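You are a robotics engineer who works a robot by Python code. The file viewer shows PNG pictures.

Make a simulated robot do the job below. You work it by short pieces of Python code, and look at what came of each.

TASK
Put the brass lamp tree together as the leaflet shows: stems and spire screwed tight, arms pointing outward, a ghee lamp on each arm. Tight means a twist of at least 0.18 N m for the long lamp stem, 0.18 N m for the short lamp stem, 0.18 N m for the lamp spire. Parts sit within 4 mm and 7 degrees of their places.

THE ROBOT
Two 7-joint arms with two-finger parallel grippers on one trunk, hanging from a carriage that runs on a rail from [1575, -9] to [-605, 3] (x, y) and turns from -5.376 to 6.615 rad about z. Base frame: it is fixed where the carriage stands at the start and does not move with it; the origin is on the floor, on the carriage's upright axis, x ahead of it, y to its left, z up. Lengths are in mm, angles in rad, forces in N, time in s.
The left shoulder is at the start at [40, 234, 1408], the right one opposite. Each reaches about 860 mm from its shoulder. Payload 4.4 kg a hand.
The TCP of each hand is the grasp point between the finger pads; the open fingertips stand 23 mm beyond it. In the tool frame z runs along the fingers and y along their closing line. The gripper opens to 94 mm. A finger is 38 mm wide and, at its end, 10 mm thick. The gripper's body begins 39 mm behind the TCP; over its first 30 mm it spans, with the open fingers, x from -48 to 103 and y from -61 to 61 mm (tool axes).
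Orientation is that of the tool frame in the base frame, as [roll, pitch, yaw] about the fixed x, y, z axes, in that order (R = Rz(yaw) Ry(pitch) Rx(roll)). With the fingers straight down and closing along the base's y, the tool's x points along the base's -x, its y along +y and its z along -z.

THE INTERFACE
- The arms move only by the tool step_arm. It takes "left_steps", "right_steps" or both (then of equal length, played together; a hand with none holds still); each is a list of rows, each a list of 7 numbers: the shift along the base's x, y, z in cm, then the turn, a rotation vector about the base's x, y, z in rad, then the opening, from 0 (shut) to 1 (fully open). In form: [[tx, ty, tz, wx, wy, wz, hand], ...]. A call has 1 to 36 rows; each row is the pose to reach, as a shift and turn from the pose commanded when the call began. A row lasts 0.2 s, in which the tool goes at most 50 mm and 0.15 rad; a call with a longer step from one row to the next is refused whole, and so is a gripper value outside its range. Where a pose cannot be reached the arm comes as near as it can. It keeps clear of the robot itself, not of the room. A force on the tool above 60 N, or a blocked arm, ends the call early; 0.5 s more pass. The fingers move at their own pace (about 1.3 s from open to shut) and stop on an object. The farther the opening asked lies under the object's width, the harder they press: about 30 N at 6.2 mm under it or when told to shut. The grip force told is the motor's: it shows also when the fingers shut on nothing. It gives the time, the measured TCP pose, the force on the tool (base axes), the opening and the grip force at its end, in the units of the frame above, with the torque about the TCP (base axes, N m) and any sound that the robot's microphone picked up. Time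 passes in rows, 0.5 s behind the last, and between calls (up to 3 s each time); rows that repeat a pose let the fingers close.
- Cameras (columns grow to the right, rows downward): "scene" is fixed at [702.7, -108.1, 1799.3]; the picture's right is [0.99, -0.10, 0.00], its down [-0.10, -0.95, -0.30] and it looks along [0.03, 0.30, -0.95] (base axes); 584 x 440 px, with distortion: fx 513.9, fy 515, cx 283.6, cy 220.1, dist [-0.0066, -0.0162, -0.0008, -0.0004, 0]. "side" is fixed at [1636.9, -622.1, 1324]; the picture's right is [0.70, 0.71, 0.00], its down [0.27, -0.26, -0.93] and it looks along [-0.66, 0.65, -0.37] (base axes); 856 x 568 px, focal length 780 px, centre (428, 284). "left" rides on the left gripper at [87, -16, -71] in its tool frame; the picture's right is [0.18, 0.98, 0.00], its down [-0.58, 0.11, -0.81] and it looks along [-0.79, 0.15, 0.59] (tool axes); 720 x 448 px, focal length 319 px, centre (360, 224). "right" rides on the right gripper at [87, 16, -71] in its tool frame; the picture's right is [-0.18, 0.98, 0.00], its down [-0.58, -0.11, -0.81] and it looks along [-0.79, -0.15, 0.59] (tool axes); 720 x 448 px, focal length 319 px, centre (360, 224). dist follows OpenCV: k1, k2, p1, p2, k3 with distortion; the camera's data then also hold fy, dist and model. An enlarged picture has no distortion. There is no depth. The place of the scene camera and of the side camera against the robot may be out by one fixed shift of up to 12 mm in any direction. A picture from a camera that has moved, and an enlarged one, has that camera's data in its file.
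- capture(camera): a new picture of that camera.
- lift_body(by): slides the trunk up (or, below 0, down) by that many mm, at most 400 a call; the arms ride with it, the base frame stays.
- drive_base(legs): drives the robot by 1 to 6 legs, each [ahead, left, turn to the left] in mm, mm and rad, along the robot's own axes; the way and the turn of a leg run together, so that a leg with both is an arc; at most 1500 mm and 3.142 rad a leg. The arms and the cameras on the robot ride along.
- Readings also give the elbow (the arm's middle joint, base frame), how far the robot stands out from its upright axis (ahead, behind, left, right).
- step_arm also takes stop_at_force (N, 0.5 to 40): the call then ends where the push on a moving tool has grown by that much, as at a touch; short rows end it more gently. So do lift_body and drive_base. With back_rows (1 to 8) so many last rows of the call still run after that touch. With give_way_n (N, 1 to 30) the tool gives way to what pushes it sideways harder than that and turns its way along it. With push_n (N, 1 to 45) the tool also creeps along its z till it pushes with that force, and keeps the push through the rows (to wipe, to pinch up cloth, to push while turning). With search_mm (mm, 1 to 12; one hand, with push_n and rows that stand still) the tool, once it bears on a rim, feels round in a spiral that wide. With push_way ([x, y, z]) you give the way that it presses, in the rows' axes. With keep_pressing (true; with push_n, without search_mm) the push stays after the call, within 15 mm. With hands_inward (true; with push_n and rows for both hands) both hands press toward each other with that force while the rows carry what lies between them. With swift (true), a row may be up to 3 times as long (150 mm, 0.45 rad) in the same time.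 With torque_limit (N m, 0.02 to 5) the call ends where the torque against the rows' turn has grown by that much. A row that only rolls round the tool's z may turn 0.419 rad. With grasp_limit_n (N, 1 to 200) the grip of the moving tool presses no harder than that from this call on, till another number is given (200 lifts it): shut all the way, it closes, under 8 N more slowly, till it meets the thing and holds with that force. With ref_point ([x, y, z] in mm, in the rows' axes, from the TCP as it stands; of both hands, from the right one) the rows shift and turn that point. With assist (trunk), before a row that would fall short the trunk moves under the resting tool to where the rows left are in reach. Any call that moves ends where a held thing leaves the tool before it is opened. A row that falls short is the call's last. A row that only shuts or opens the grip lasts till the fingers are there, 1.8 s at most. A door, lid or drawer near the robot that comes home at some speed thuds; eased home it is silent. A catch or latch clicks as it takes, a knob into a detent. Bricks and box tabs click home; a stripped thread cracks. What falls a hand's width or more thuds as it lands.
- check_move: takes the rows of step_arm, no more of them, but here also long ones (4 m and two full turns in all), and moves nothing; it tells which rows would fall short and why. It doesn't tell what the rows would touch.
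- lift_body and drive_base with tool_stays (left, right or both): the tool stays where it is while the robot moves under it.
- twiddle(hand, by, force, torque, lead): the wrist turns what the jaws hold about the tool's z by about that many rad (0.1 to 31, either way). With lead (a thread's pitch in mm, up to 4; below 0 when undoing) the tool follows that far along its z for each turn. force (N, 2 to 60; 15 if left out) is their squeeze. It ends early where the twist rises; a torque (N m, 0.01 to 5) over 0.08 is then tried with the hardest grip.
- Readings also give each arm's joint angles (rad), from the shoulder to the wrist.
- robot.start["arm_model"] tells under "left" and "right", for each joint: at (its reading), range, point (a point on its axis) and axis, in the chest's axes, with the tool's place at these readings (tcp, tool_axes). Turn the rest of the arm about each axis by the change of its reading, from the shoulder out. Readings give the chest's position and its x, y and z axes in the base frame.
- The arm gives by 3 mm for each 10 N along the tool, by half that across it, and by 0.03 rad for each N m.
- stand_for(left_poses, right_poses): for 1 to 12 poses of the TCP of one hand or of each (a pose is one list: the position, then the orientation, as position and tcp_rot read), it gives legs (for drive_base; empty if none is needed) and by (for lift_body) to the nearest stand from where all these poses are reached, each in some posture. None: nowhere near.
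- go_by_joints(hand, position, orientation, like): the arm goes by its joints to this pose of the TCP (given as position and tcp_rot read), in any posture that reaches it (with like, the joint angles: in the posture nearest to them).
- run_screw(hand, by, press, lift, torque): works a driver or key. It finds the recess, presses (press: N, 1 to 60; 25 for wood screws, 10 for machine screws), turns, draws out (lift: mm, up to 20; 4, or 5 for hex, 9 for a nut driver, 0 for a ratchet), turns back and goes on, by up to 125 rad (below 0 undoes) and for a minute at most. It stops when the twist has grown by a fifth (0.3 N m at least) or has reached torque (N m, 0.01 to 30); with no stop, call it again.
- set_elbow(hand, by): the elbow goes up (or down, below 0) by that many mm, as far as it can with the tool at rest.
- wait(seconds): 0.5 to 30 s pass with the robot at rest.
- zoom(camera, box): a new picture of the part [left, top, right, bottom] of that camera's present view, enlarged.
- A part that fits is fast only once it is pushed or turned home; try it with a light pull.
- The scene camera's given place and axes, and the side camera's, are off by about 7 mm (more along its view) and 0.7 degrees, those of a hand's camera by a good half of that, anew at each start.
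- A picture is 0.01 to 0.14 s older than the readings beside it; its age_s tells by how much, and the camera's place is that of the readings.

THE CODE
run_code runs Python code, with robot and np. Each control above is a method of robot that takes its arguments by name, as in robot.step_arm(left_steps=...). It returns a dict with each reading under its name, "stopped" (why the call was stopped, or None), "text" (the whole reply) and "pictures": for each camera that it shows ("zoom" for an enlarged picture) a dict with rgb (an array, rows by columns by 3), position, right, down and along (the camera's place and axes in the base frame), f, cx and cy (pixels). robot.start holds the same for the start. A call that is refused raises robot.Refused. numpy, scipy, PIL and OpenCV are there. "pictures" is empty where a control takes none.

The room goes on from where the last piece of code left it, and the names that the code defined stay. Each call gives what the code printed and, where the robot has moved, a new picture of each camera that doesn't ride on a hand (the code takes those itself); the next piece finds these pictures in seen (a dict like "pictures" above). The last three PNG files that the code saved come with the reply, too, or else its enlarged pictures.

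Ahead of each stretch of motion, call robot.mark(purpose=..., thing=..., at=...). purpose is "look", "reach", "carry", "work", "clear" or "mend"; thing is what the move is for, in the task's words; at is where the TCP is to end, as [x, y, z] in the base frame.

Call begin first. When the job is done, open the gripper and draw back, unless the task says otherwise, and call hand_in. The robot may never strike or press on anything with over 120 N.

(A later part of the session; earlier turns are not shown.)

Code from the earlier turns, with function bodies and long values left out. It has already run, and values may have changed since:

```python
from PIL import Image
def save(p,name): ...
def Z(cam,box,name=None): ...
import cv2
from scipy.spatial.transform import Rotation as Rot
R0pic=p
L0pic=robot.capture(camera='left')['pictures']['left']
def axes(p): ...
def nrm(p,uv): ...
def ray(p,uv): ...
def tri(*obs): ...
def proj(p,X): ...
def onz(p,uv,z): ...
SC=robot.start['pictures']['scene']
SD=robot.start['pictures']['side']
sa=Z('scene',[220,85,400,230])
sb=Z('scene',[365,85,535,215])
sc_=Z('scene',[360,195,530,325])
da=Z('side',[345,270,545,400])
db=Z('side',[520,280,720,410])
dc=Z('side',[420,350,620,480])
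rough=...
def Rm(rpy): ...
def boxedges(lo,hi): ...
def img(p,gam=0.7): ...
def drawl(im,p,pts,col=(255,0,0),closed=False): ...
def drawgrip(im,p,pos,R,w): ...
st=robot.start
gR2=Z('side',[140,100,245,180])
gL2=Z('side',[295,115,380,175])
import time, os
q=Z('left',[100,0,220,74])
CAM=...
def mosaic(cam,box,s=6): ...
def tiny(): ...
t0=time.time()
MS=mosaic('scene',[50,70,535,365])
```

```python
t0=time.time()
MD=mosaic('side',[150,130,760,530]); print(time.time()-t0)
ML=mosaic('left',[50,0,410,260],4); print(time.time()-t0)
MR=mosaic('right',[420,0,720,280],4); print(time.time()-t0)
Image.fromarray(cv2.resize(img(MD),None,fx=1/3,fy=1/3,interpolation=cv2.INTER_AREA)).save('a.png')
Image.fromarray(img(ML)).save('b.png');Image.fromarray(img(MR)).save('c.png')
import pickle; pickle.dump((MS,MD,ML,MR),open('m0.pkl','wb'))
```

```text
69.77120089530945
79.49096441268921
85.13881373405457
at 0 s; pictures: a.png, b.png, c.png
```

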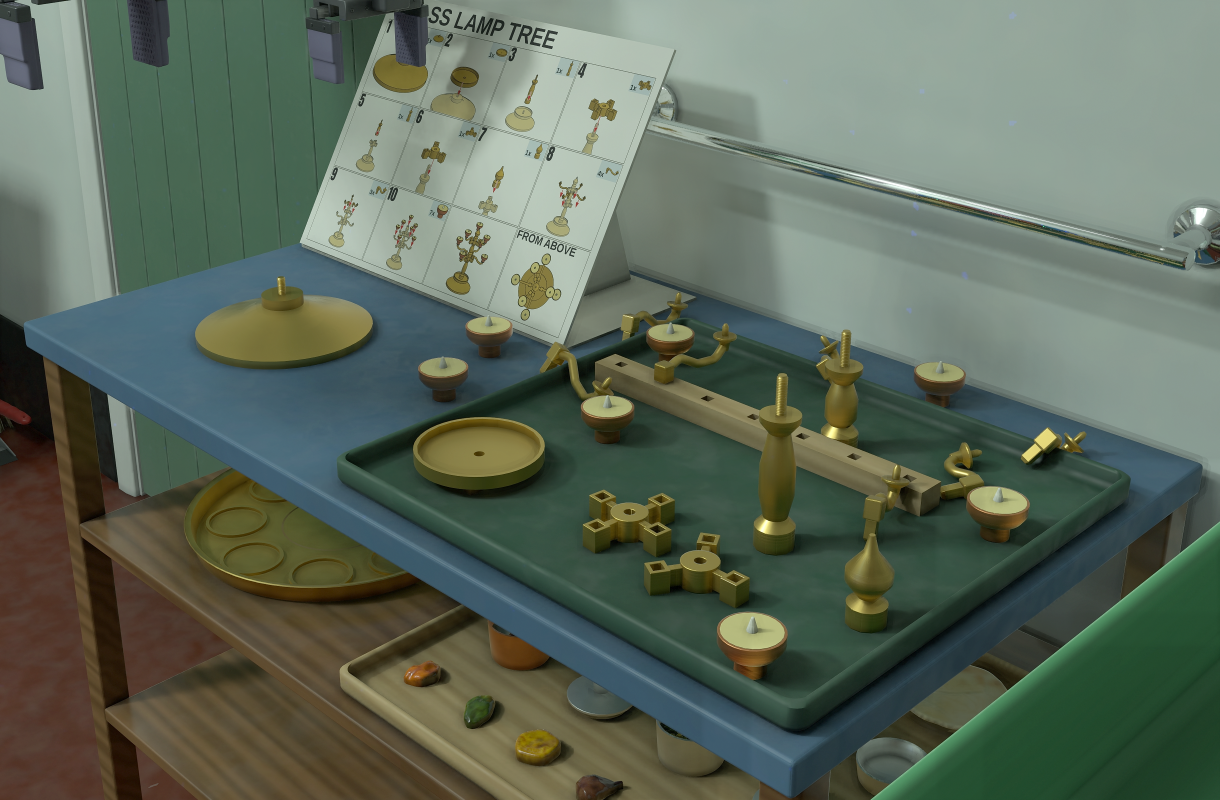

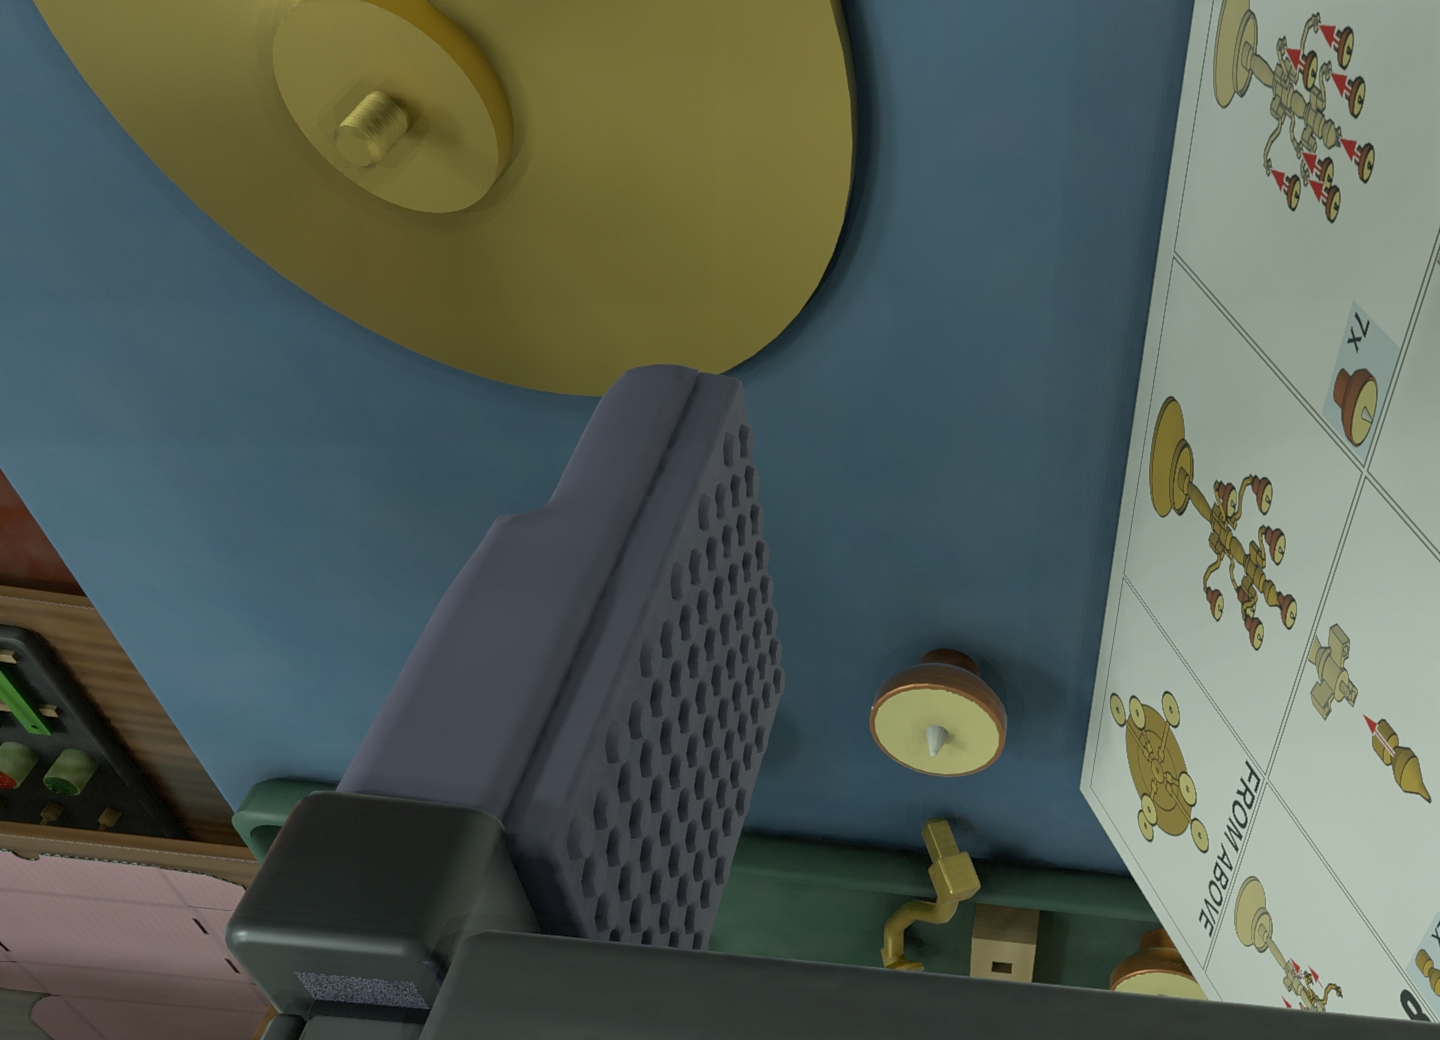

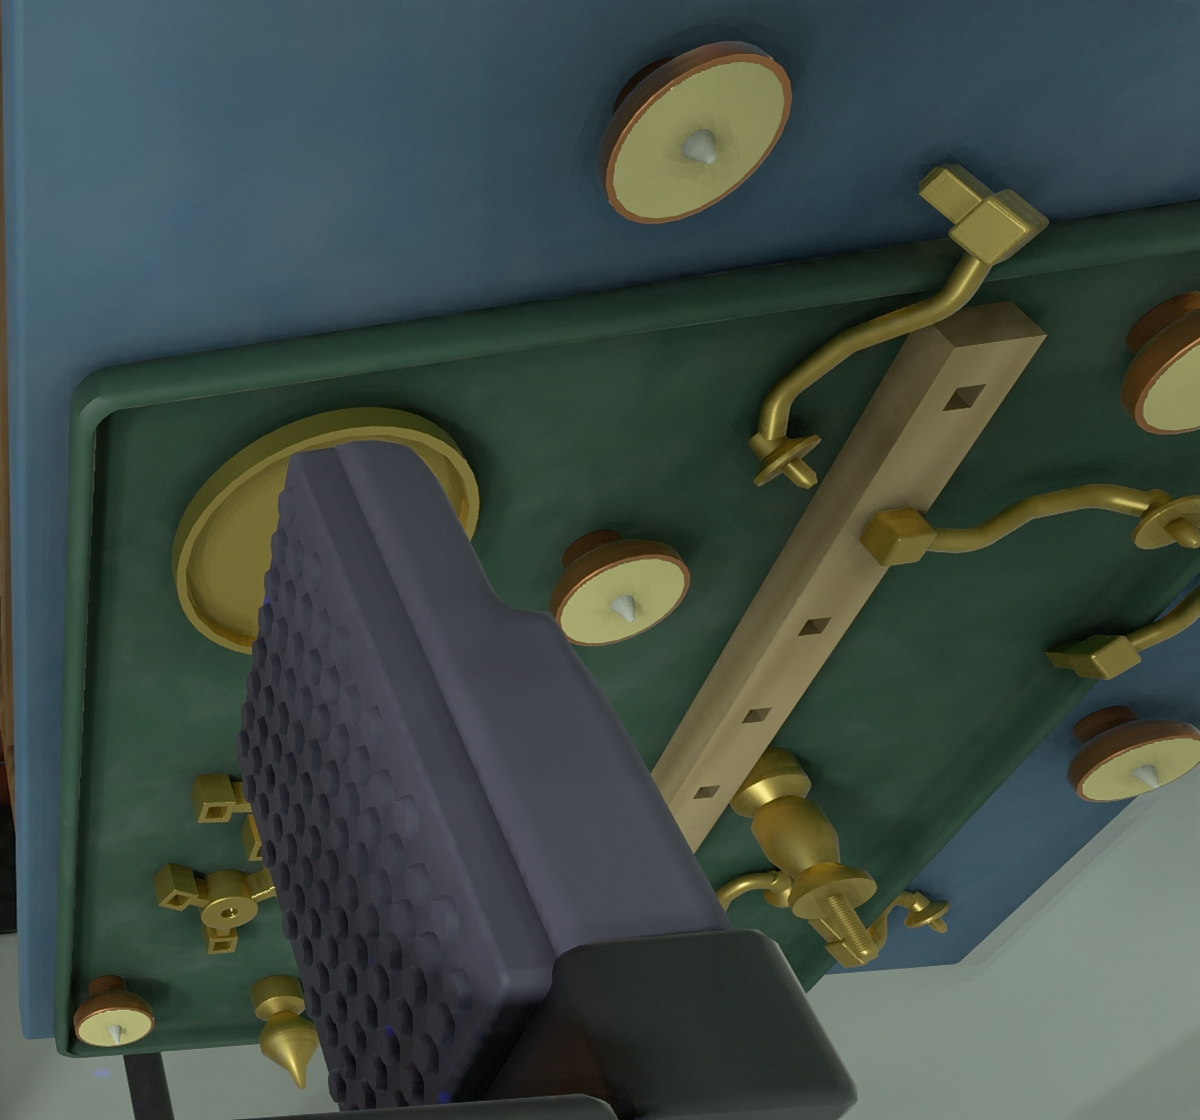

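```python
def crop(p,X,half,out=600,aspect=1.0):
    X=np.asarray(X,float); uv=proj(p,X); d=(X-np.array(p['position']))@np.array(p['along'])
    hp=half*p['f']/d; k=out/(2*hp); W=int(out*aspect);H=out
    l=uv[0]-hp*aspect;t=uv[1]-hp
    M=np.array([[k,0,-l*k+0.5*k-0.5],[0,k,-t*k+0.5*k-0.5]])
    src=np.asarray(p['rgb'])
    if k<0.7: src=cv2.GaussianBlur(src,(0,0),0.4/k)
    q={kk:v for kk,v in p.items() if kk!='rgb'}
    q.update(rgb=cv2.warpAffine(src,M,(W,H),flags=cv2.INTER_CUBIC),f=p['f']*k,cx=(p['cx']-l)*k,cy=(p['cy']-t)*k); return q
def show(ims,name,cols=None):
    ims=[img(i) if isinstance(i,dict) else i for i in ims]
    cols=cols or len(ims); H=max(i.shape[0] for i in ims);W=max(i.shape[1] for i in ims)
    rows=(len(ims)+cols-1)//cols; o=np.zeros((rows*H,cols*W,3),'uint8')
    for k,i in enumerate(ims): o[k//cols*H:k//cols*H+i.shape[0],k%cols*W:k%cols*W+i.shape[1]]=i
    Image.fromarray(o).save(name)
P={k:v[0] for k,v in rough.items()}
h4s=crop(MS,P['hub4'],50,600);h4d=crop(MD,P['hub4'],50,600)
h3s=crop(MS,P['hub3'],50,600);h3d=crop(MD,P['hub3'],50,600)
show([h4s,h4d],'a.png');show([h3s,h3d],'b.png')
a3=[crop(M_,[780,255,770],55,500) for M_ in (MS,MD,MR)]
show(a3,'c.png')
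```

```text
at 0 s; pictures: a.png, b.png, c.png
```

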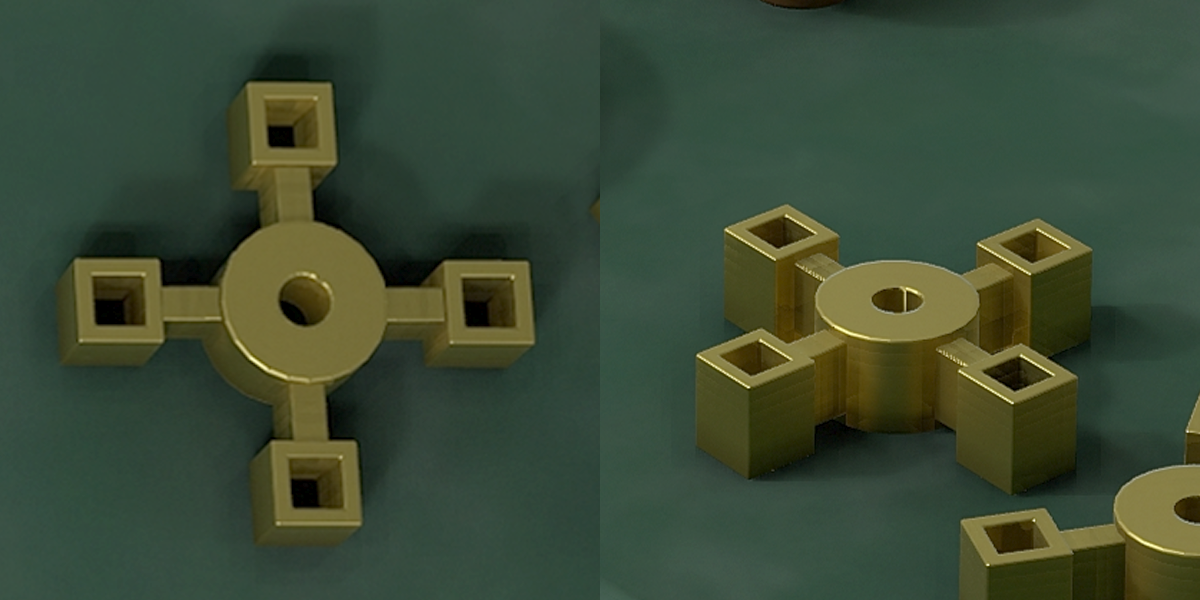

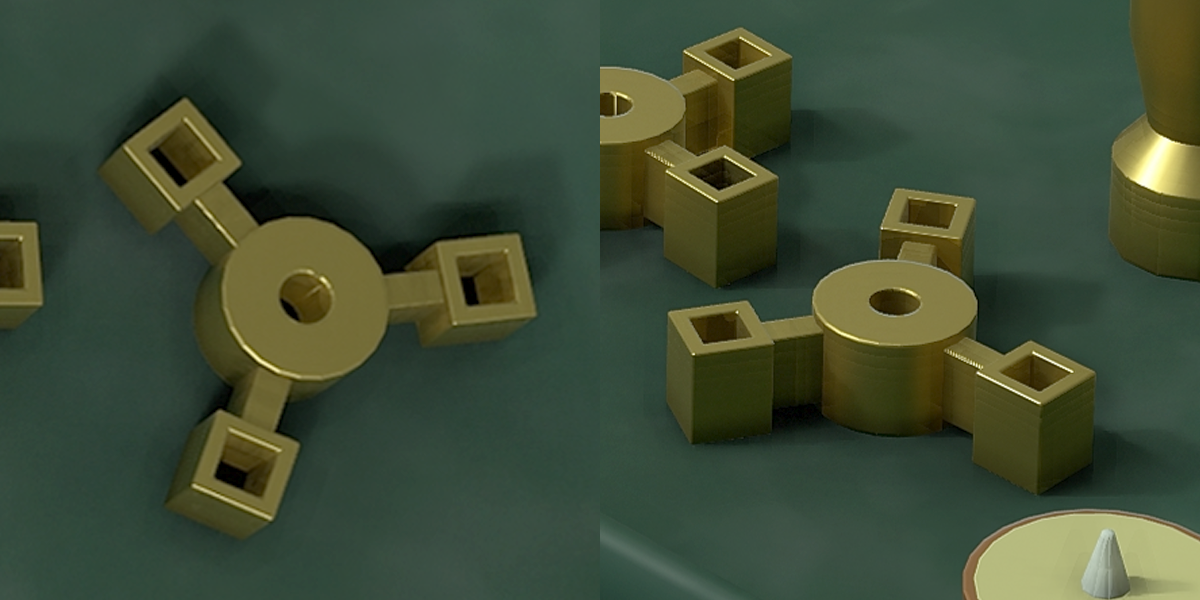

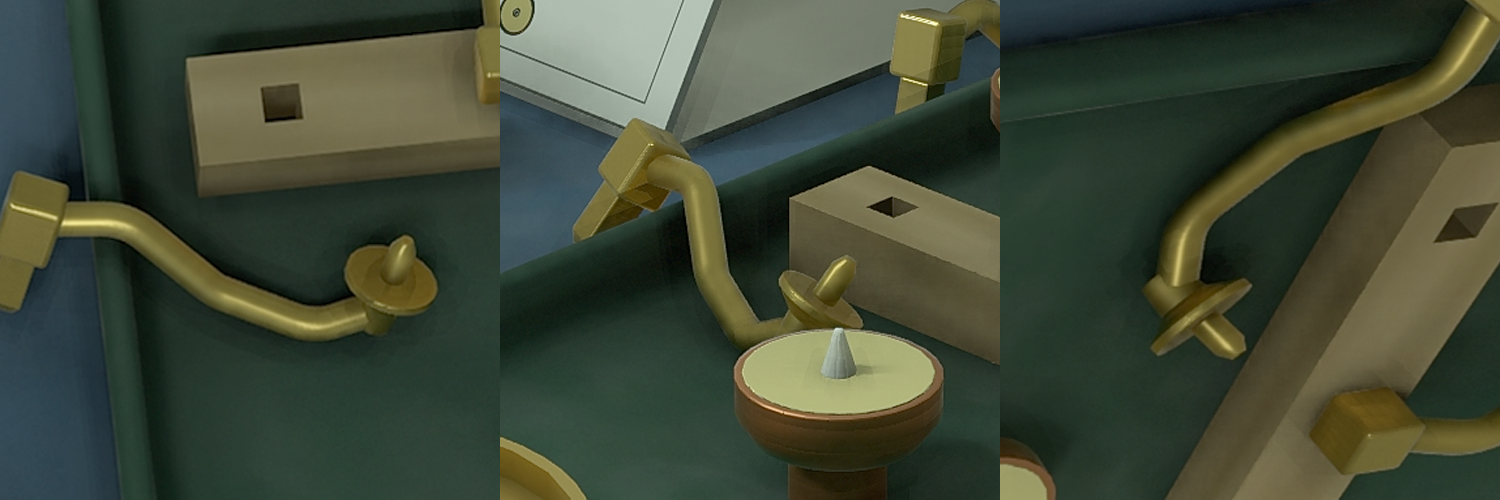

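```python
from scipy.optimize import least_squares
from scipy.ndimage import map_coordinates, gaussian_filter1d
cal={c:np.zeros(6) for c in CAM}
def fix(p,c=None):
    c=cal[p['cam']] if c is None else c
    pos0=np.array(p.get('pos0',p['position']),float); A0=p.get('A0')
    if A0 is None:
        U,S,Vt=np.linalg.svd(axes(p)); A0=U@Vt
    A=Rot.from_rotvec(c[3:]).as_matrix()@A0
    q=dict(p); q.update(pos0=pos0,A0=A0,position=pos0+A0.T@c[:3],right=A[0],down=A[1],along=A[2]); return q
def circ(C,r,n=72,R=None,a0=0,a1=2*np.pi):
    a=np.linspace(a0,a1,n,endpoint=(a1-a0)<6.28); L=np.stack([r*np.cos(a),r*np.sin(a),0*a],1)
    return np.asarray(C)+(L if R is None else L@R.T)
def samp(im,uv):
    return np.stack([map_coordinates(im[...,k].astype(float) if im.dtype!=np.float32 else im[...,k],[uv[...,1]-0.5,uv[...,0]-0.5],order=1,mode='nearest') for k in range(3)],-1)
def fitell(pts,it=6):
    keep=np.ones(len(pts),bool)
    for _ in range(it):
        (cx,cy),(a,b),an=cv2.fitEllipse(pts[keep].astype(np.float32)); an=np.radians(an)
        d=(pts-[cx,cy])@np.array([[np.cos(an),-np.sin(an)],[np.sin(an),np.cos(an)]])
        e=(np.hypot(d[:,0]/(a/2),d[:,1]/(b/2))-1)*min(a,b)/2
        keep=np.abs(e)<max(2.5*np.median(np.abs(e)),0.7)
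    return keep
def ghee(p,X,half=34):
    q=crop(p,X,half,400); im=q['rgb'].astype(np.float32); g=cv2.GaussianBlur(im,(0,0),1.5)
    c=np.array([200,200]); 
    # ghee colour: bright and G about R
    R_,G_,B_=g[...,0],g[...,1],g[...,2]
    m=((G_>0.88*R_)&(R_>0.8*G_)&(G_>0.6*np.percentile(G_[150:250,150:250],70))).astype('uint8')
    m=cv2.morphologyEx(m,cv2.MORPH_OPEN,np.ones((5,5),'uint8'))
    n,lab,stt,cen=cv2.connectedComponentsWithStats(m); best=max(range(1,n),key=lambda i:(lab[140:260,140:260]==i).sum())
    cs,_=cv2.findContours((lab==best).astype('uint8'),cv2.RETR_EXTERNAL,cv2.CHAIN_APPROX_NONE); pts=max(cs,key=len)[:,0,:].astype(float)+0.5
    pts=pts[::max(1,len(pts)//60)]; k=fitell(pts); pts=pts[k]
    return q,pts
MS,MD,ML,MR=[fix(m) for m in (MS,MD,ML,MR)]
cobs=[];ims=[]
for L in range(1,8):
    for nm,M_ in(('s',MS),('d',MD),('l',ML),('r',MR)):
        if nm=='l' and L!=6: continue
        if nm=='r' and L not in(1,5,7): continue
        q,pts=ghee(M_,P['L%d'%L]-[0,0,9]); im=img(q)
        for u in pts: cv2.circle(im,(int(u[0]),int(u[1])),2,(255,0,0),-1)
        ims.append(cv2.resize(im,(200,200),interpolation=cv2.INTER_AREA)); q.pop('rgb'); cobs.append(('G%d'%L,q,pts))
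show(ims,'a.png',6)
```

```text
at 0 s; pictures: a.png
```

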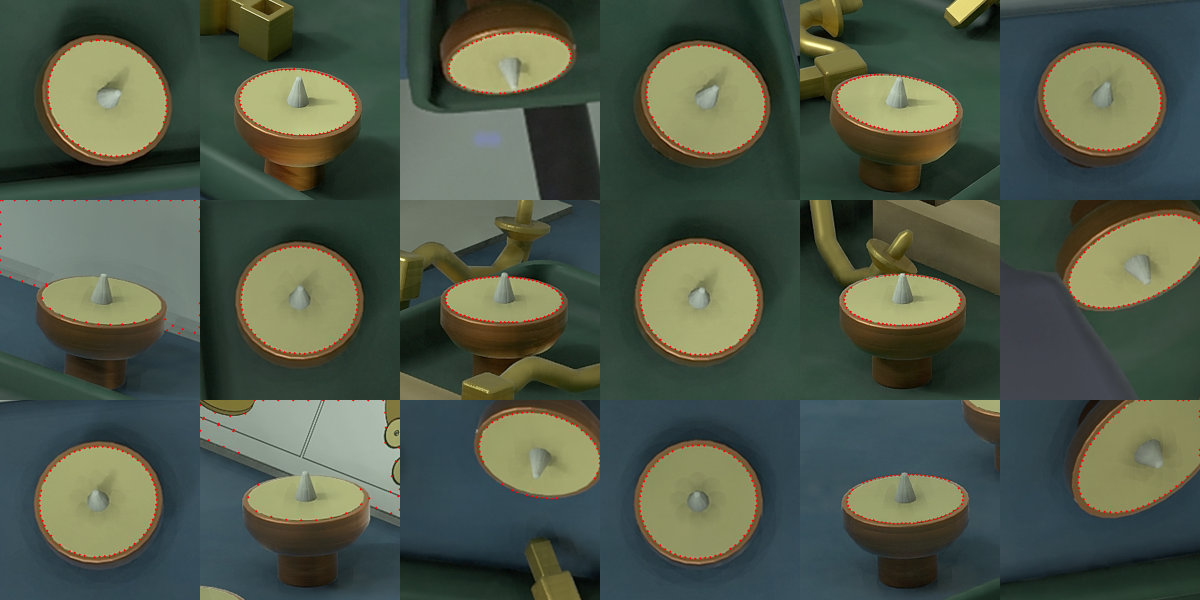

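```python
def ghee(p,X,half=34):
    q=crop(p,X,half,500); im=q['rgb'].astype(np.float32); g=cv2.GaussianBlur(im,(0,0),1.5)
    R_,G_,B_=g[...,0],g[...,1],g[...,2]
    m0=(G_>0.9*R_)&(R_>0.8*G_)&(B_<0.75*G_)&(B_>0.3*G_)
    m=(m0&(G_>0.7*np.median(G_[180:320,180:320][m0[180:320,180:320]]))).astype('uint8')
    m=cv2.morphologyEx(m,cv2.MORPH_OPEN,np.ones((5,5),'uint8'))
    n,lab,stt,cen=cv2.connectedComponentsWithStats(m); best=max(range(1,n),key=lambda i:(lab[170:330,170:330]==i).sum())
    cs,_=cv2.findContours((lab==best).astype('uint8'),cv2.RETR_EXTERNAL,cv2.CHAIN_APPROX_NONE); pts=max(cs,key=len)[:,0,:].astype(float)+0.5
    hull=cv2.convexHull(pts.astype(np.float32)); pts=np.array([u for u in pts if cv2.pointPolygonTest(hull,(float(u[0]),float(u[1])),True)<2.5])
    pts=pts[::max(1,len(pts)//60)]; k=fitell(pts); pts=pts[k]
    return q,pts
cobs=[];ims=[]
for L in range(1,8):
    for nm,M_ in(('s',MS),('d',MD),('l',ML),('r',MR)):
        if nm=='l' and L!=6: continue
        if nm=='r' and L not in(1,5,7): continue
        q,pts=ghee(M_,P['L%d'%L]-[0,0,9],50 if nm in 'lr' else 30); im=img(q)
        for u in pts: cv2.circle(im,(int(u[0]),int(u[1])),3,(255,0,0),-1)
        ims.append(cv2.resize(im,(160,160),interpolation=cv2.INTER_AREA)); q.pop('rgb'); cobs.append(('G%d'%L,q,pts))
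show(ims,'a.png',9)
# leaflet crossings, rough
def up(k,u): return np.array(u)*k
lf={'x1':((2.5,(372,201)),(3,(513,227)),(1267,778)),'x2':((2.5,(252,213)),(3,(444,209)),(1366,474)),
    'b1':((2.5,(382,281)),(3,(485,299)),(1124,578)),'b2':((2.5,(270,292)),(3,(418,277)),(1174,253))}
ims=[];lfc={}
for k,(s_,d_,l_) in lf.items():
    X,e=tri((MS,up(*s_)),(MD,up(*d_))); print(k,X,e); P[k]=X
    Xl=X+(onz(ML,l_,X[2])-X)
    lfc[k]=[crop(MS,X,8,200),crop(MD,X,8,200),crop(ML,Xl,8,200)]; ims+=lfc[k]
show(ims,'b.png',6)
```

```text
x1 [587.61 354.2  835.16] [2.65, 2.65]
x2 [483.51 356.26 828.65] [3.22, 3.22]
b1 [586.93 310.61 770.39] [2.19, 2.19]
b2 [485.6  311.72 765.79] [1.46, 1.46]
at 0 s; pictures: a.png, b.png
```

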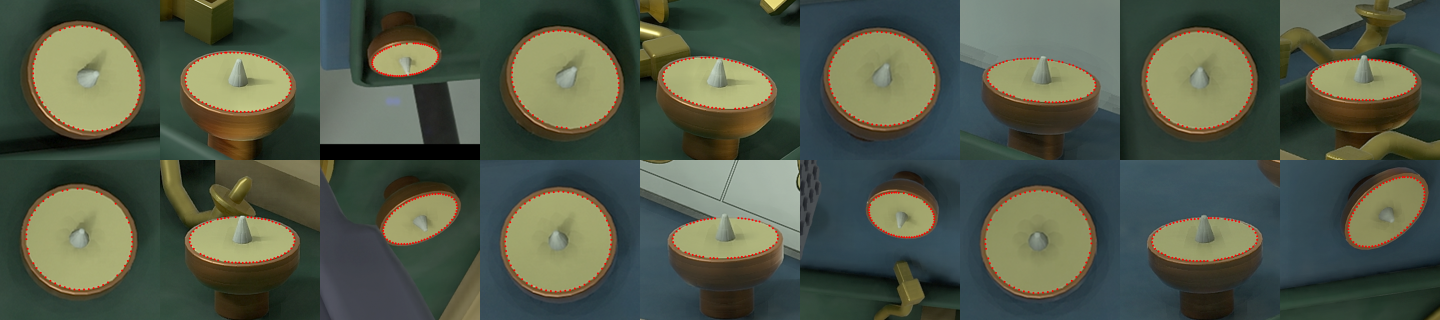

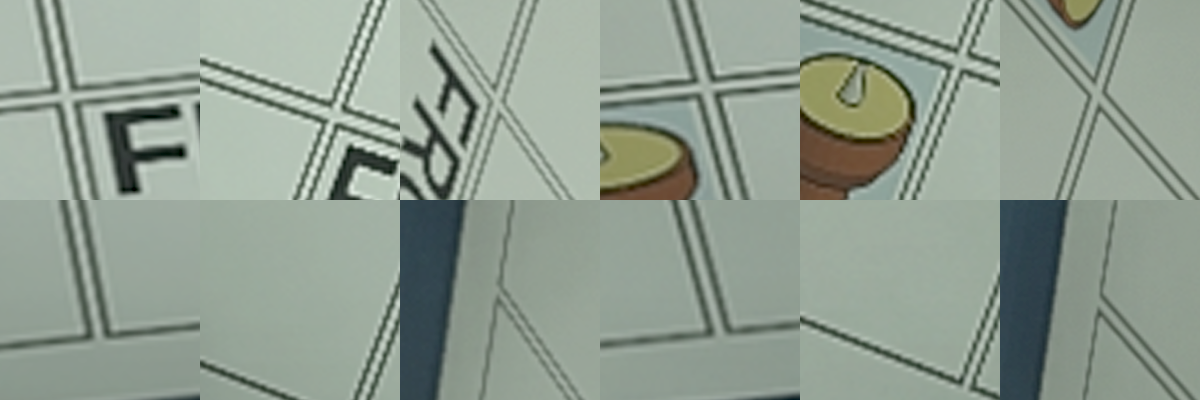

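```python
pobs=[]
def addp(name,q,uv):
    q={k:v for k,v in q.items() if k!='rgb'}; pobs.append((name,q,np.array(uv,float)))
for k,uvs in {'x1':[(67,97),(135,116),(97,104)],'x2':[(104,86),(160,59),(98,96)],'b1':[(98,136),None,(99,92)],'b2':[(122,132),(166,185),(100,104)]}.items():
    for q,uv in zip(lfc[k],uvs):
        if uv: addp(k,q,uv)
rk={'r1':((612,279),(622,364),(964,398)),'r3':((723,268),(708,398),(814,626)),'r4':((778,263),(754,417),(757,715))}
ims=[];rkc={}
for k,(s_,d_,r_) in rk.items():
    X,e=tri((MS,up(2.5,s_)),(MD,up(3,d_))); print(k,X,e); P[k]=X
    rkc[k]=[crop(MS,X,10,200),crop(MD,X,10,200),crop(MR,onz(MR,r_,X[2]),10,200)]
    if k=='r1': rkc[k].append(crop(ML,onz(ML,(1002,967),X[2]),10,200))
    ims+=rkc[k]
show(ims,'a.png',5)
stc=[crop(MS,P['stud']-[0,0,8],26,500),crop(MD,P['stud']-[0,0,8],26,500),crop(ML,onz(ML,(385,125),795),34,500)]
show(stc,'b.png')
zr=Z('right',[130,270,620,400],'c.png'); zr['cam']='right'
```

```text
r1 [790.75 288.84 773.25] [0.89, 0.89]
r3 [890.1  287.93 774.44] [0.2, 0.2]
r4 [939.51 287.29 774.44] [0.13, 0.13]
at 0 s; pictures: a.png, b.png, c.png
```

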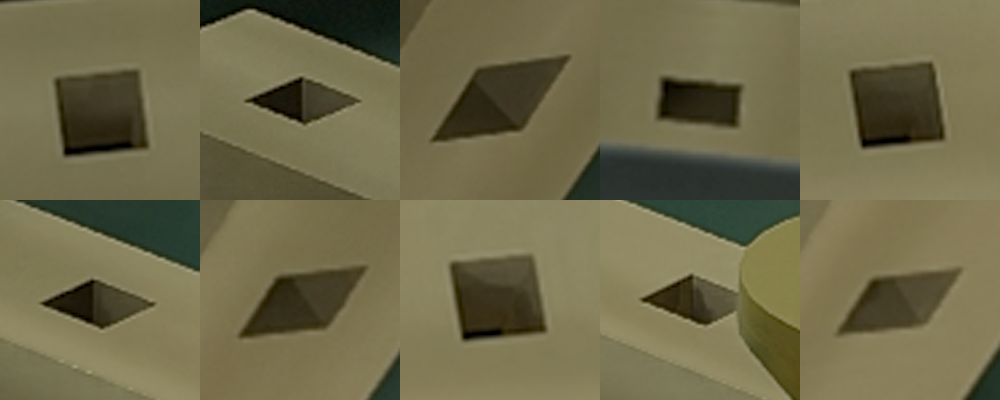

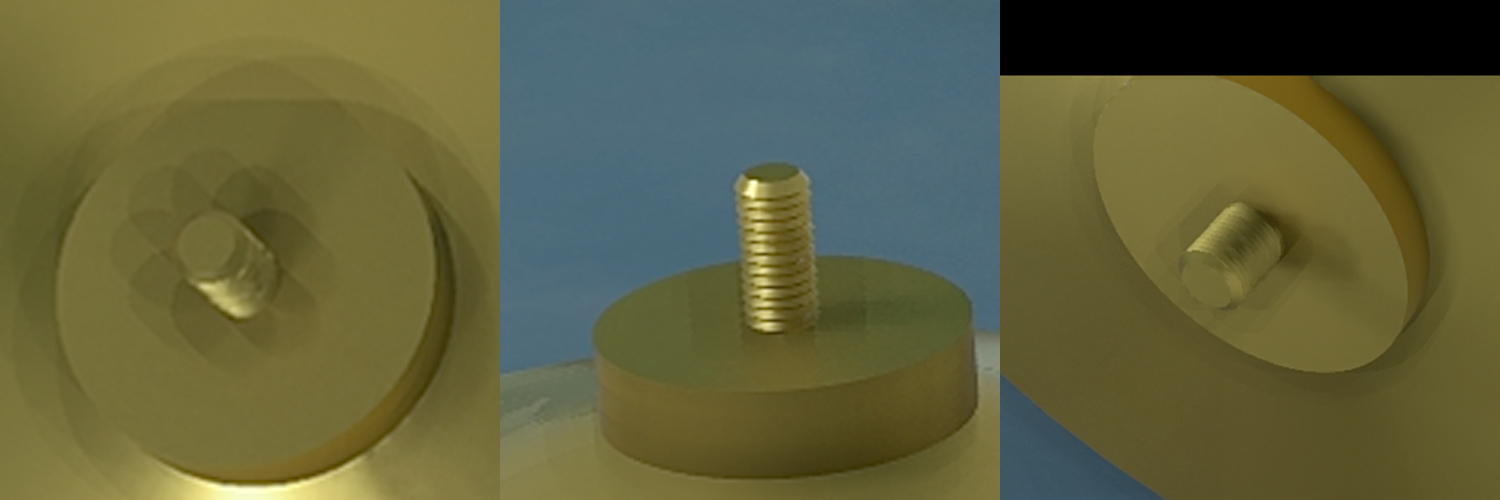

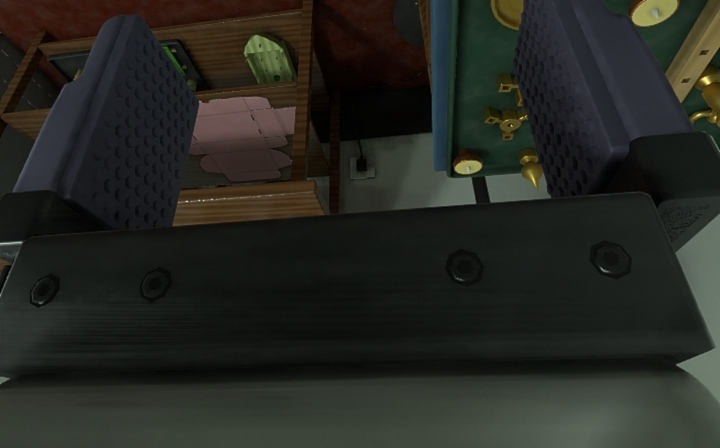

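```python
for k,uvs in {'r1':[(101.5,113),(103,100.5),(100.5,98.5),(100,102.5)],'r3':[(97,105),(98.5,103.5),(103,102)],'r4':[(98,97),(98.5,99.5),(99.5,101)]}.items():
    for q,uv in zip(rkc[k],uvs): addp(k,q,uv)
for q,uv in zip(stc,[(208,246),(273,172),(205,280)]): addp('stud',q,uv)
def addc(name,q,pts):
    q={k:v for k,v in q.items() if k!='rgb'}; cobs.append((name,q,np.array(pts,float)))
addc('collar',stc[0],[(56,300),(70,222),(92,185),(436,270),(425,205),(405,172),(420,355),(380,413),(75,375)])
addc('collar',stc[1],[(93,338),(130,372),(200,389),(283,388),(360,374),(440,342),(472,306),(440,272),(360,256),(200,270),(125,300)])
addc('collar',stc[2],[(93,150),(105,102),(110,215),(150,278),(220,338),(320,373),(380,353),(408,290),(390,210),(340,140),(270,92)])
for q,c in((gR2,'side'),(gL2,'side'),(R0pic,'right'),(L0pic,'left')): q['cam']=c
gobs=[]  # (feature, sign x, sign y, hand pose, picture, uv, sigma px)
def addg(feat,sx,sy,pos,R,q,uv,sg):
    q={k:v for k,v in fix(q).items() if k!='rgb'}; gobs.append((feat,sx,sy,np.array(pos,float),R,q,np.array(uv,float),sg))
pR,RR=np.array(st['right_position']),Rm(st['right_tcp_rot']);pL,RL=np.array(st['left_position']),Rm(st['left_tcp_rot'])
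for f_,sy,uv in(('s1',-1,(293,179)),('s2',-1,(374,167)),('s1',1,(640,130)),('rc',-1,(263,229)),('rc',1,(672,172))): addg(f_,-1,sy,pR,RR,gR2,uv,2)
for f_,sy,uv in(('s1',-1,(320,191)),('s2',-1,(389,179)),('s1',1,(617,138)),('rc',-1,(291,239))): addg(f_,-1,sy,pL,RL,gL2,uv,2)
for f_,sy,uv in(('s1',-1,(44,290)),('s2',-1,(156,284)),('s2',1,(464,267)),('s1',1,(611,259)),('rc',-1,(24,237)),('rc',1,(651,194))): addg(f_,1,sy,pR,RR,zr,uv,2)
for f_,sy,uv in(('s1',-1,(192,271)),('s2',-1,(284,279)),('s2',1,(479,295)),('s1',1,(549,299)),('rc',-1,(168,233)),('rc',1,(563,270))): addg(f_,1,sy,pL,RL,L0pic,uv,1.5)
addg('tip',-1,-1,pR,RR,gR2,(280,530),4);addg('tip',-1,1,pR,RR,gR2,(687,451),4);addg('tip',-1,-1,pL,RL,gL2,(284,537),4);addg('tip',-1,1,pL,RL,gL2,(637,459),4)
LM={k:P[k].copy() for k in set(o[0] for o in pobs)}
for L in range(1,8): LM['G%d'%L]=P['L%d'%L]-[0,0,9]
LM['collar']=P['stud']-[0,0,18]
EX=dict(xs=22.,y1=40.,y2=22.,zs=-47.,xr=22.,yr=47.,rG=19.5,rcollar=20.)
def camfix(q,c):
    A=Rot.from_rotvec(c[3:]).as_matrix()@q['A0']; return q['pos0']+q['A0'].T@c[:3],A
def bundle(verbose=True):
    names=sorted(LM);cams=list(CAM);ex=list(EX)
    x0=np.concatenate([cal[c] for c in cams]+[np.zeros(3)]+[LM[n] for n in names]+[[EX[e] for e in ex]])
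    def unpack(x):
        C={c:x[6*i:6*i+6] for i,c in enumerate(cams)};sh=x[24:27]
        Lm={n:x[27+3*i:30+3*i] for i,n in enumerate(names)};E=dict(zip(ex,x[27+3*len(names):]));return C,sh,Lm,E
    def res(x,rep=False):
        C,sh,Lm,E=unpack(x);r=[];lab=[]
        def pj(q,X):
            o,A=camfix(q,C[q['cam']]);c=A@(X-o);return np.array([c[0]/c[2]*q['f']+q['cx'],c[1]/c[2]*q['f']+q['cy']]),c[2]
        for n,q,uv in pobs:
            u,d=pj(q,Lm[n]);r.append((u-uv)*d/q['f']/q.get('sg',0.3));lab.append(n+q['cam'])
        for n,q,pts in cobs:
            o,A=camfix(q,C[q['cam']]);d=np.c_[(pts[:,0]-q['cx'])/q['f'],(pts[:,1]-q['cy'])/q['f'],np.ones(len(pts))]@A
            X=o+d*((Lm[n][2]-o[2])/d[:,2])[:,None];e=np.linalg.norm(X[:,:2]-Lm[n][:2],axis=1)-E['rG' if n[0]=='G' else 'r'+n]
            r.append(e/q.get('sg',0.3)*np.sqrt(3/len(e)));lab.append(n+q['cam'])
        for f_,sx,sy,pos,R,q,uv,sg in gobs:
            l={'s1':(E['xs'],E['y1'],E['zs']),'s2':(E['xs'],E['y2'],E['zs']),'rc':(E['xr'],E['yr'],-39),'tip':(19,47,23)}[f_]
            u,d=pj(q,pos+R@(np.array(l)*[sx,sy,1]));r.append((u-uv)/sg);lab.append(f_+q['cam'])
        for c in cams:
            if c in('scene','side'):
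                A0=axes(SC if c=='scene' else SD);r.append((C[c][:3]-A0@sh)/[4,4,7]);r.append(C[c][3:]/0.008)
            else: r.append(C[c][:3]/2.3);r.append(C[c][3:]/0.0045)
            lab+=['pr'+c]*2
        r.append(sh/5);lab.append('sh')
        for g in(('G1','G2','G4','G5'),('G3','G6','G7'),('r1','r3','r4'),('x1','x2'),('b1','b2')):
            z=np.array([Lm[n][2] for n in g]);r.append((z-z.mean())/0.15);lab.append('lev'+g[0])
        r.append((Lm['stud'][:2]-Lm['collar'][:2])/0.15);lab.append('vert')
        r.append(np.array([(E['xs']-E['xr']-0.5)/0.7]));lab.append('xs')
        if rep: return r,lab
        return np.concatenate(r)
    s=least_squares(res,x0,loss='soft_l1',f_scale=2,x_scale='jac');C,sh,Lm,E=unpack(s.x)
    cov=np.linalg.inv(s.jac.T@s.jac);sd=unpack(np.sqrt(np.diag(cov)))
    cal.update(C);LM.update(Lm);EX.update(E)
    if verbose:
        r,lab=res(s.x,True);print('cost',s.cost,[(l,round(float(np.linalg.norm(a)),1)) for l,a in zip(lab,r) if np.linalg.norm(a)>2])
        for c in cams: print(c,C[c][:3],np.degrees(C[c][3:]),'sd',sd[0][c][:3],np.degrees(sd[0][c][3:]))
        print(sh,{k:round(v,2) for k,v in E.items()})
        for n in names: print(n,Lm[n],sd[2][n])
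bundle();tiny()
```

```text
cost 40.885334540344054 [('collarside', 4.3), ('collarleft', 2.7), ('prleft', 2.7), ('prright', 2.5)]
scene [-6.79 -6.82  1.15] [-0.09  0.33 -0.53] sd [2.33 2.47 1.62] [0.14 0.11 0.07]
side [ 3.    0.76 -4.21] [-0.03  0.14 -0.3 ] sd [2.19 1.01 2.25] [0.03 0.07 0.04]
left [ 0.19  3.98 -4.64] [-0.05 -0.22  0.2 ] sd [0.22 0.34 0.46] [0.07 0.12 0.11]
right [-1.7  -2.83  1.34] [ 0.28 -0.42  0.41] sd [0.19 0.31 0.45] [0.06 0.07 0.05]
[-1.5   3.86 -0.11] {'xs': np.float64(26.25), 'y1': np.float64(39.22), 'y2': np.float64(21.45), 'zs': np.float64(-47.87), 'xr': np.float64(25.67), 'yr': np.float64(46.86), 'rG': np.float64(20.09), 'rcollar': np.float64(20.08)}
G1 [1133.61   43.67  775.01] [1.51 0.85 0.67]
G2 [1153.64  300.34  775.07] [1.29 1.2  0.69]
G3 [992.   477.37 769.21] [0.9  1.28 0.68]
G4 [777.14 368.27 775.1 ] [0.7  0.9  0.66]
G5 [844.58 214.94 775.12] [0.83 0.77 0.67]
G6 [635.15 273.71 769.19] [0.58 0.67 0.63]
G7 [678.23 180.45 769.16] [0.64 0.61 0.65]
b1 [572.76 327.31 751.6 ] [0.57 0.7  0.68]
b2 [472.13 327.74 751.56] [0.53 0.63 0.66]
collar [457.79 166.46 781.73] [0.54 0.55 0.57]
r1 [780.04 300.29 765.71] [0.72 0.85 0.72]
r3 [879.97 299.76 765.71] [0.86 0.93 0.72]
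r4 [929.88 299.51 765.7 ] [0.93 0.97 0.72]
stud [457.78 166.41 798.55] [0.55 0.55 0.58]
x1 [573.12 370.98 826.86] [0.52 0.65 0.51]
x2 [472.14 371.58 826.91] [0.49 0.59 0.5 ]
at 0 s; pictures: t.png
```

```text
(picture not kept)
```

```python
def refix():
    global MS,MD,ML,MR
    MS,MD,ML,MR=[fix(m) for m in (MS,MD,ML,MR)]
refix()
old={'hub4':((sc_,(152,223)),(dc,(192,160))),'hub3':((sc_,(289,233)),(dc,(343,264))),'spire':((sc_,(482,126)),(dc,(712,209))),
'long':((sc_,(329,51)),(db,(91,166))),'short':((sb,(148,207)),(db,(228,73))),'dish':((MS,up(2.5,(674,489.7))),(da,(190,378))),
'A1pin':((sa,(335,179)),(da,(718,100))),'A2pin':((sa,(151,118)),(da,(618,34))),'A3pin':((sa,(317,354)),(da,(471,216))),'A4pin':((sa,(360,70)),(db,(176,85))),
'A5pin':((sb,(282,56)),(db,(738,290))),'A6pin':((sb,(245,177)),(db,(516,331))),'A7pin':((sb,(277,310)),(db,(338,361)))}
for q in(sa,sb,sc_): q['cam']='scene'
for q in(da,db,dc): q['cam']='side'
for k,o in old.items():
    P[k],e=tri(*[(fix(q),uv) for q,uv in o]); print(k,P[k],e)
def rect(p,O,U,V,ur,vr,s=6,grid=10,lab=True,gam=0.7):
    us=np.arange(ur[0],ur[1],1/s)+0.5/s;vs=np.arange(vr[1],vr[0],-1/s)-0.5/s
    X=np.asarray(O,float)+us[None,:,None]*np.asarray(U)+vs[:,None,None]*np.asarray(V)
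    uv=(proj(p,X)-0.5).astype(np.float32); im=cv2.remap(np.asarray(p['rgb']),uv[...,0],uv[...,1],cv2.INTER_CUBIC); im=img({'rgb':im},gam)
    if grid:
        ov=im.copy()
        for u in np.arange(np.ceil(ur[0]/grid)*grid,ur[1],grid):
            x=int(round((u-ur[0])*s));cv2.line(ov,(x,0),(x,im.shape[0]),(255,255,255) if u else (255,0,0),1)
        for v in np.arange(np.ceil(vr[0]/grid)*grid,vr[1],grid):
            y=int(round((vr[1]-v)*s));cv2.line(ov,(0,y),(im.shape[1],y),(255,255,255) if v else (255,0,0),1)
        im=cv2.addWeighted(ov,0.35,im,0.65,0)
        if lab:
            for u in np.arange(np.ceil(ur[0]/grid)*grid,ur[1],grid): cv2.putText(im,'%g'%u,(int((u-ur[0])*s)+2,10),0,0.35,(255,255,0),1)
            for v in np.arange(np.ceil(vr[0]/grid)*grid,vr[1],grid): cv2.putText(im,'%g'%v,(1,int((vr[1]-v)*s)-2),0,0.35,(255,255,0),1)
    return im
def prof(p,X,ur,zr_,s=6,grid=10):
    d=np.array([X[0],X[1],0])-np.array([p['position'][0],p['position'][1],0]);d/=np.linalg.norm(d)
    return rect(p,[X[0],X[1],0],[d[1],-d[0],0],[0,0,1],ur,zr_,s,grid)
show([prof(MD,P[k],(-25,25),(735,890),6) for k in('long','short','spire')]+[prof(MD,LM['G2'],(-25,25),(735,890),6)],'a.png')
show([prof(MD,P['dish'],(-90,90),(720,800),6),prof(MD,LM['stud'],(-90,90),(710,805),6)],'b.png',1)
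```

```text
hub4 [962.79 115.13 763.22] [0.06, 0.06]
hub3 [1043.77   99.57  763.44] [0.13, 0.13]
spire [1153.24  140.69  811.65] [0.13, 0.13]
long [1048.    176.14  880.41] [0.09, 0.09]
short [991.94 331.87 850.19] [0.16, 0.16]
dish [808.81 105.26 758.53] [0.1, 0.1]
A1pin [830.   382.11 795.  ] [0.33, 0.33]
A2pin [706.63 459.6  768.92] [0.32, 0.32]
A3pin [802.72 262.01 771.92] [0.09, 0.09]
A4pin [864.18 483.22 762.77] [1.28, 1.28]
A5pin [1130.38  473.24  759.91] [0.61, 0.61]
A6pin [1087.83  387.81  758.41] [0.25, 0.25]
A7pin [1079.61  282.89  782.17] [0.52, 0.52]
at 0 s; pictures: a.png, b.png
```

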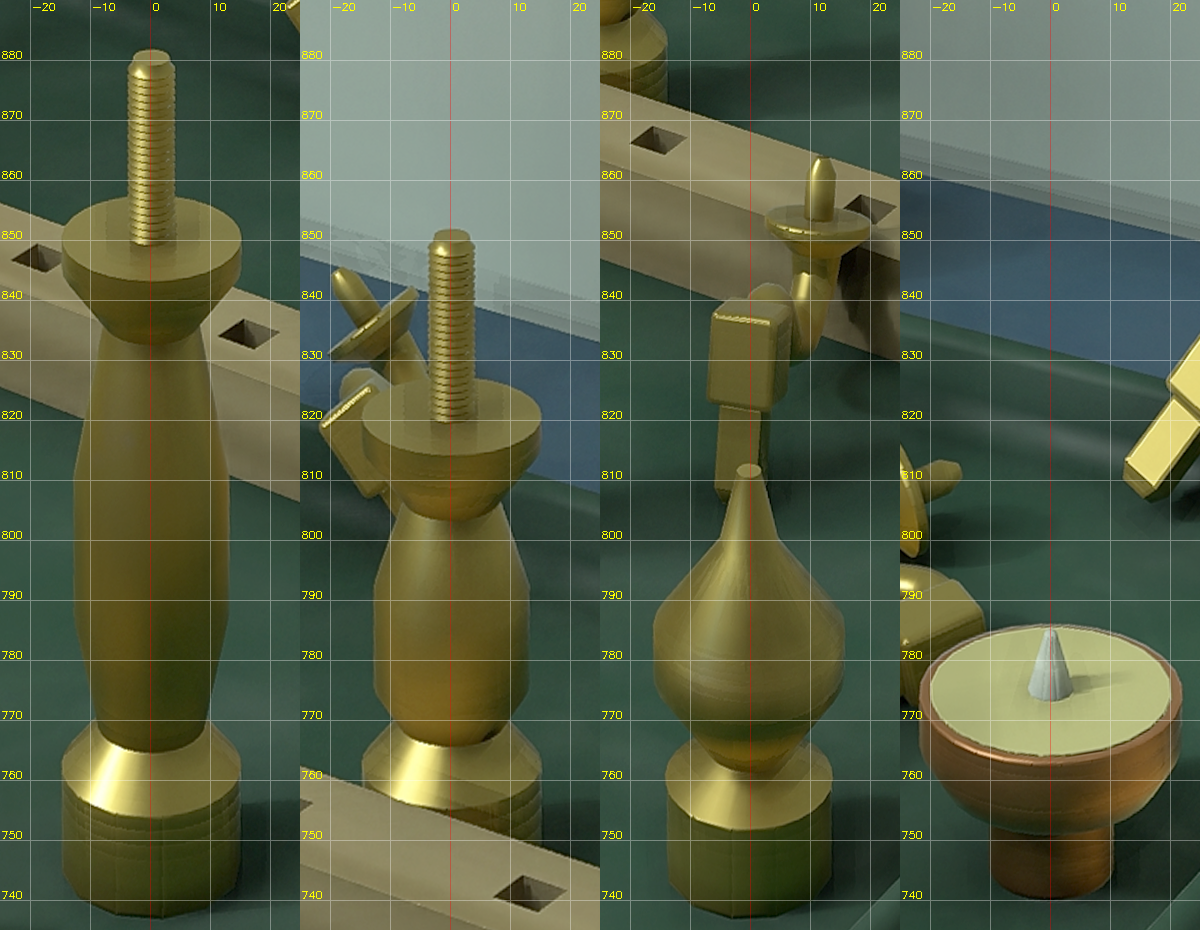

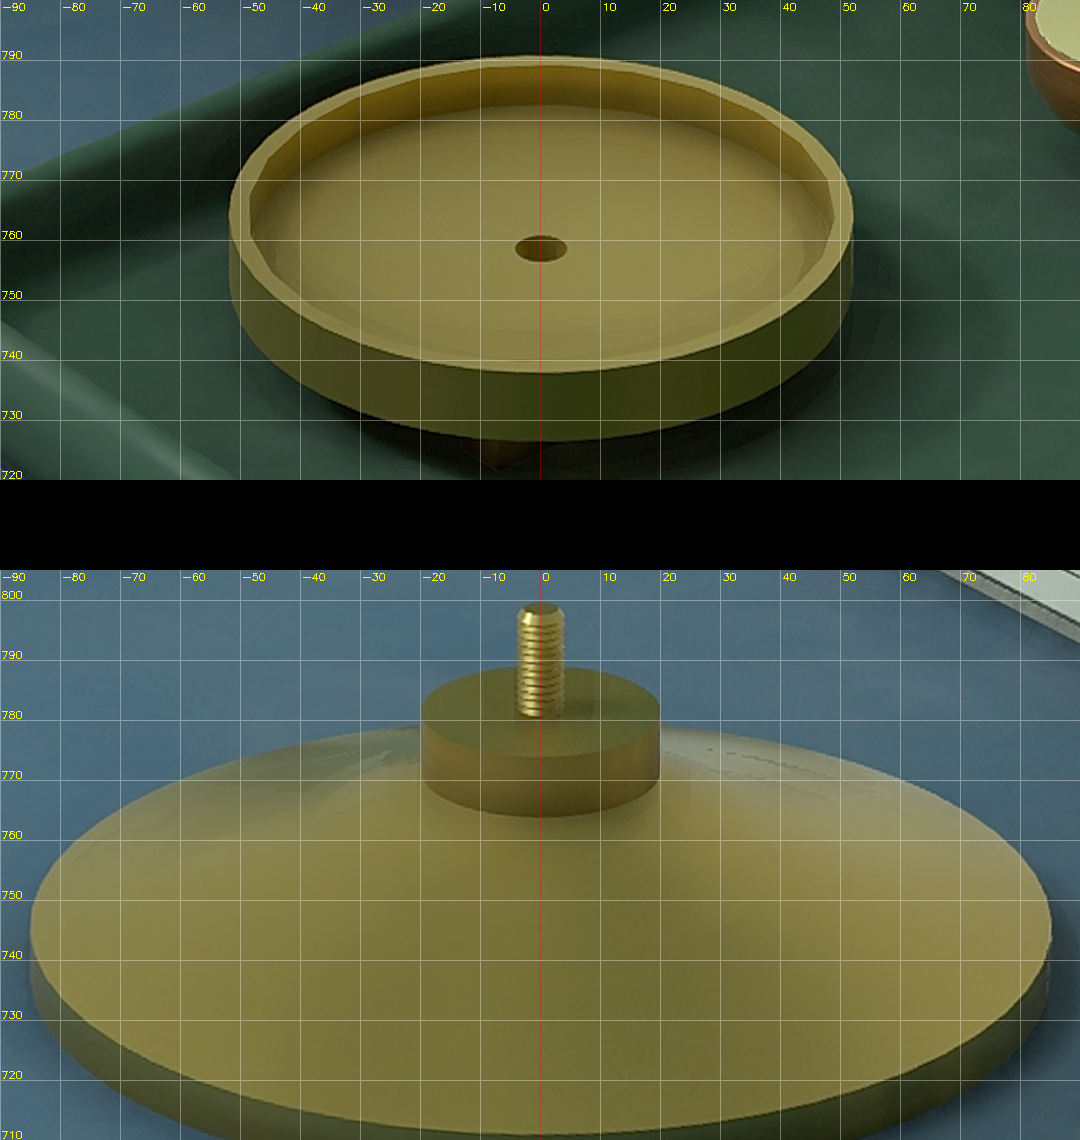

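```python
O=np.array([830,300.02,765.7])
show([rect(MD,O,[0,1,0],[0,0,1],(-15,100),(-10,40),10),rect(MR,O,[0,1,0],[0,0,1],(-15,100),(-10,40),10),rect(MS,O+[0,0,15],[0,1,0],[-1,0,0],(-15,100),(-20,20),10)],'a.png',1)
show([rect(MS,P['hub4'],[1,0,0],[0,1,0],(-45,45),(-45,45),7),rect(MS,P['hub3'],[1,0,0],[0,1,0],(-45,45),(-45,45),7)],'b.png')
```

```text
at 0 s; pictures: a.png, b.png
```

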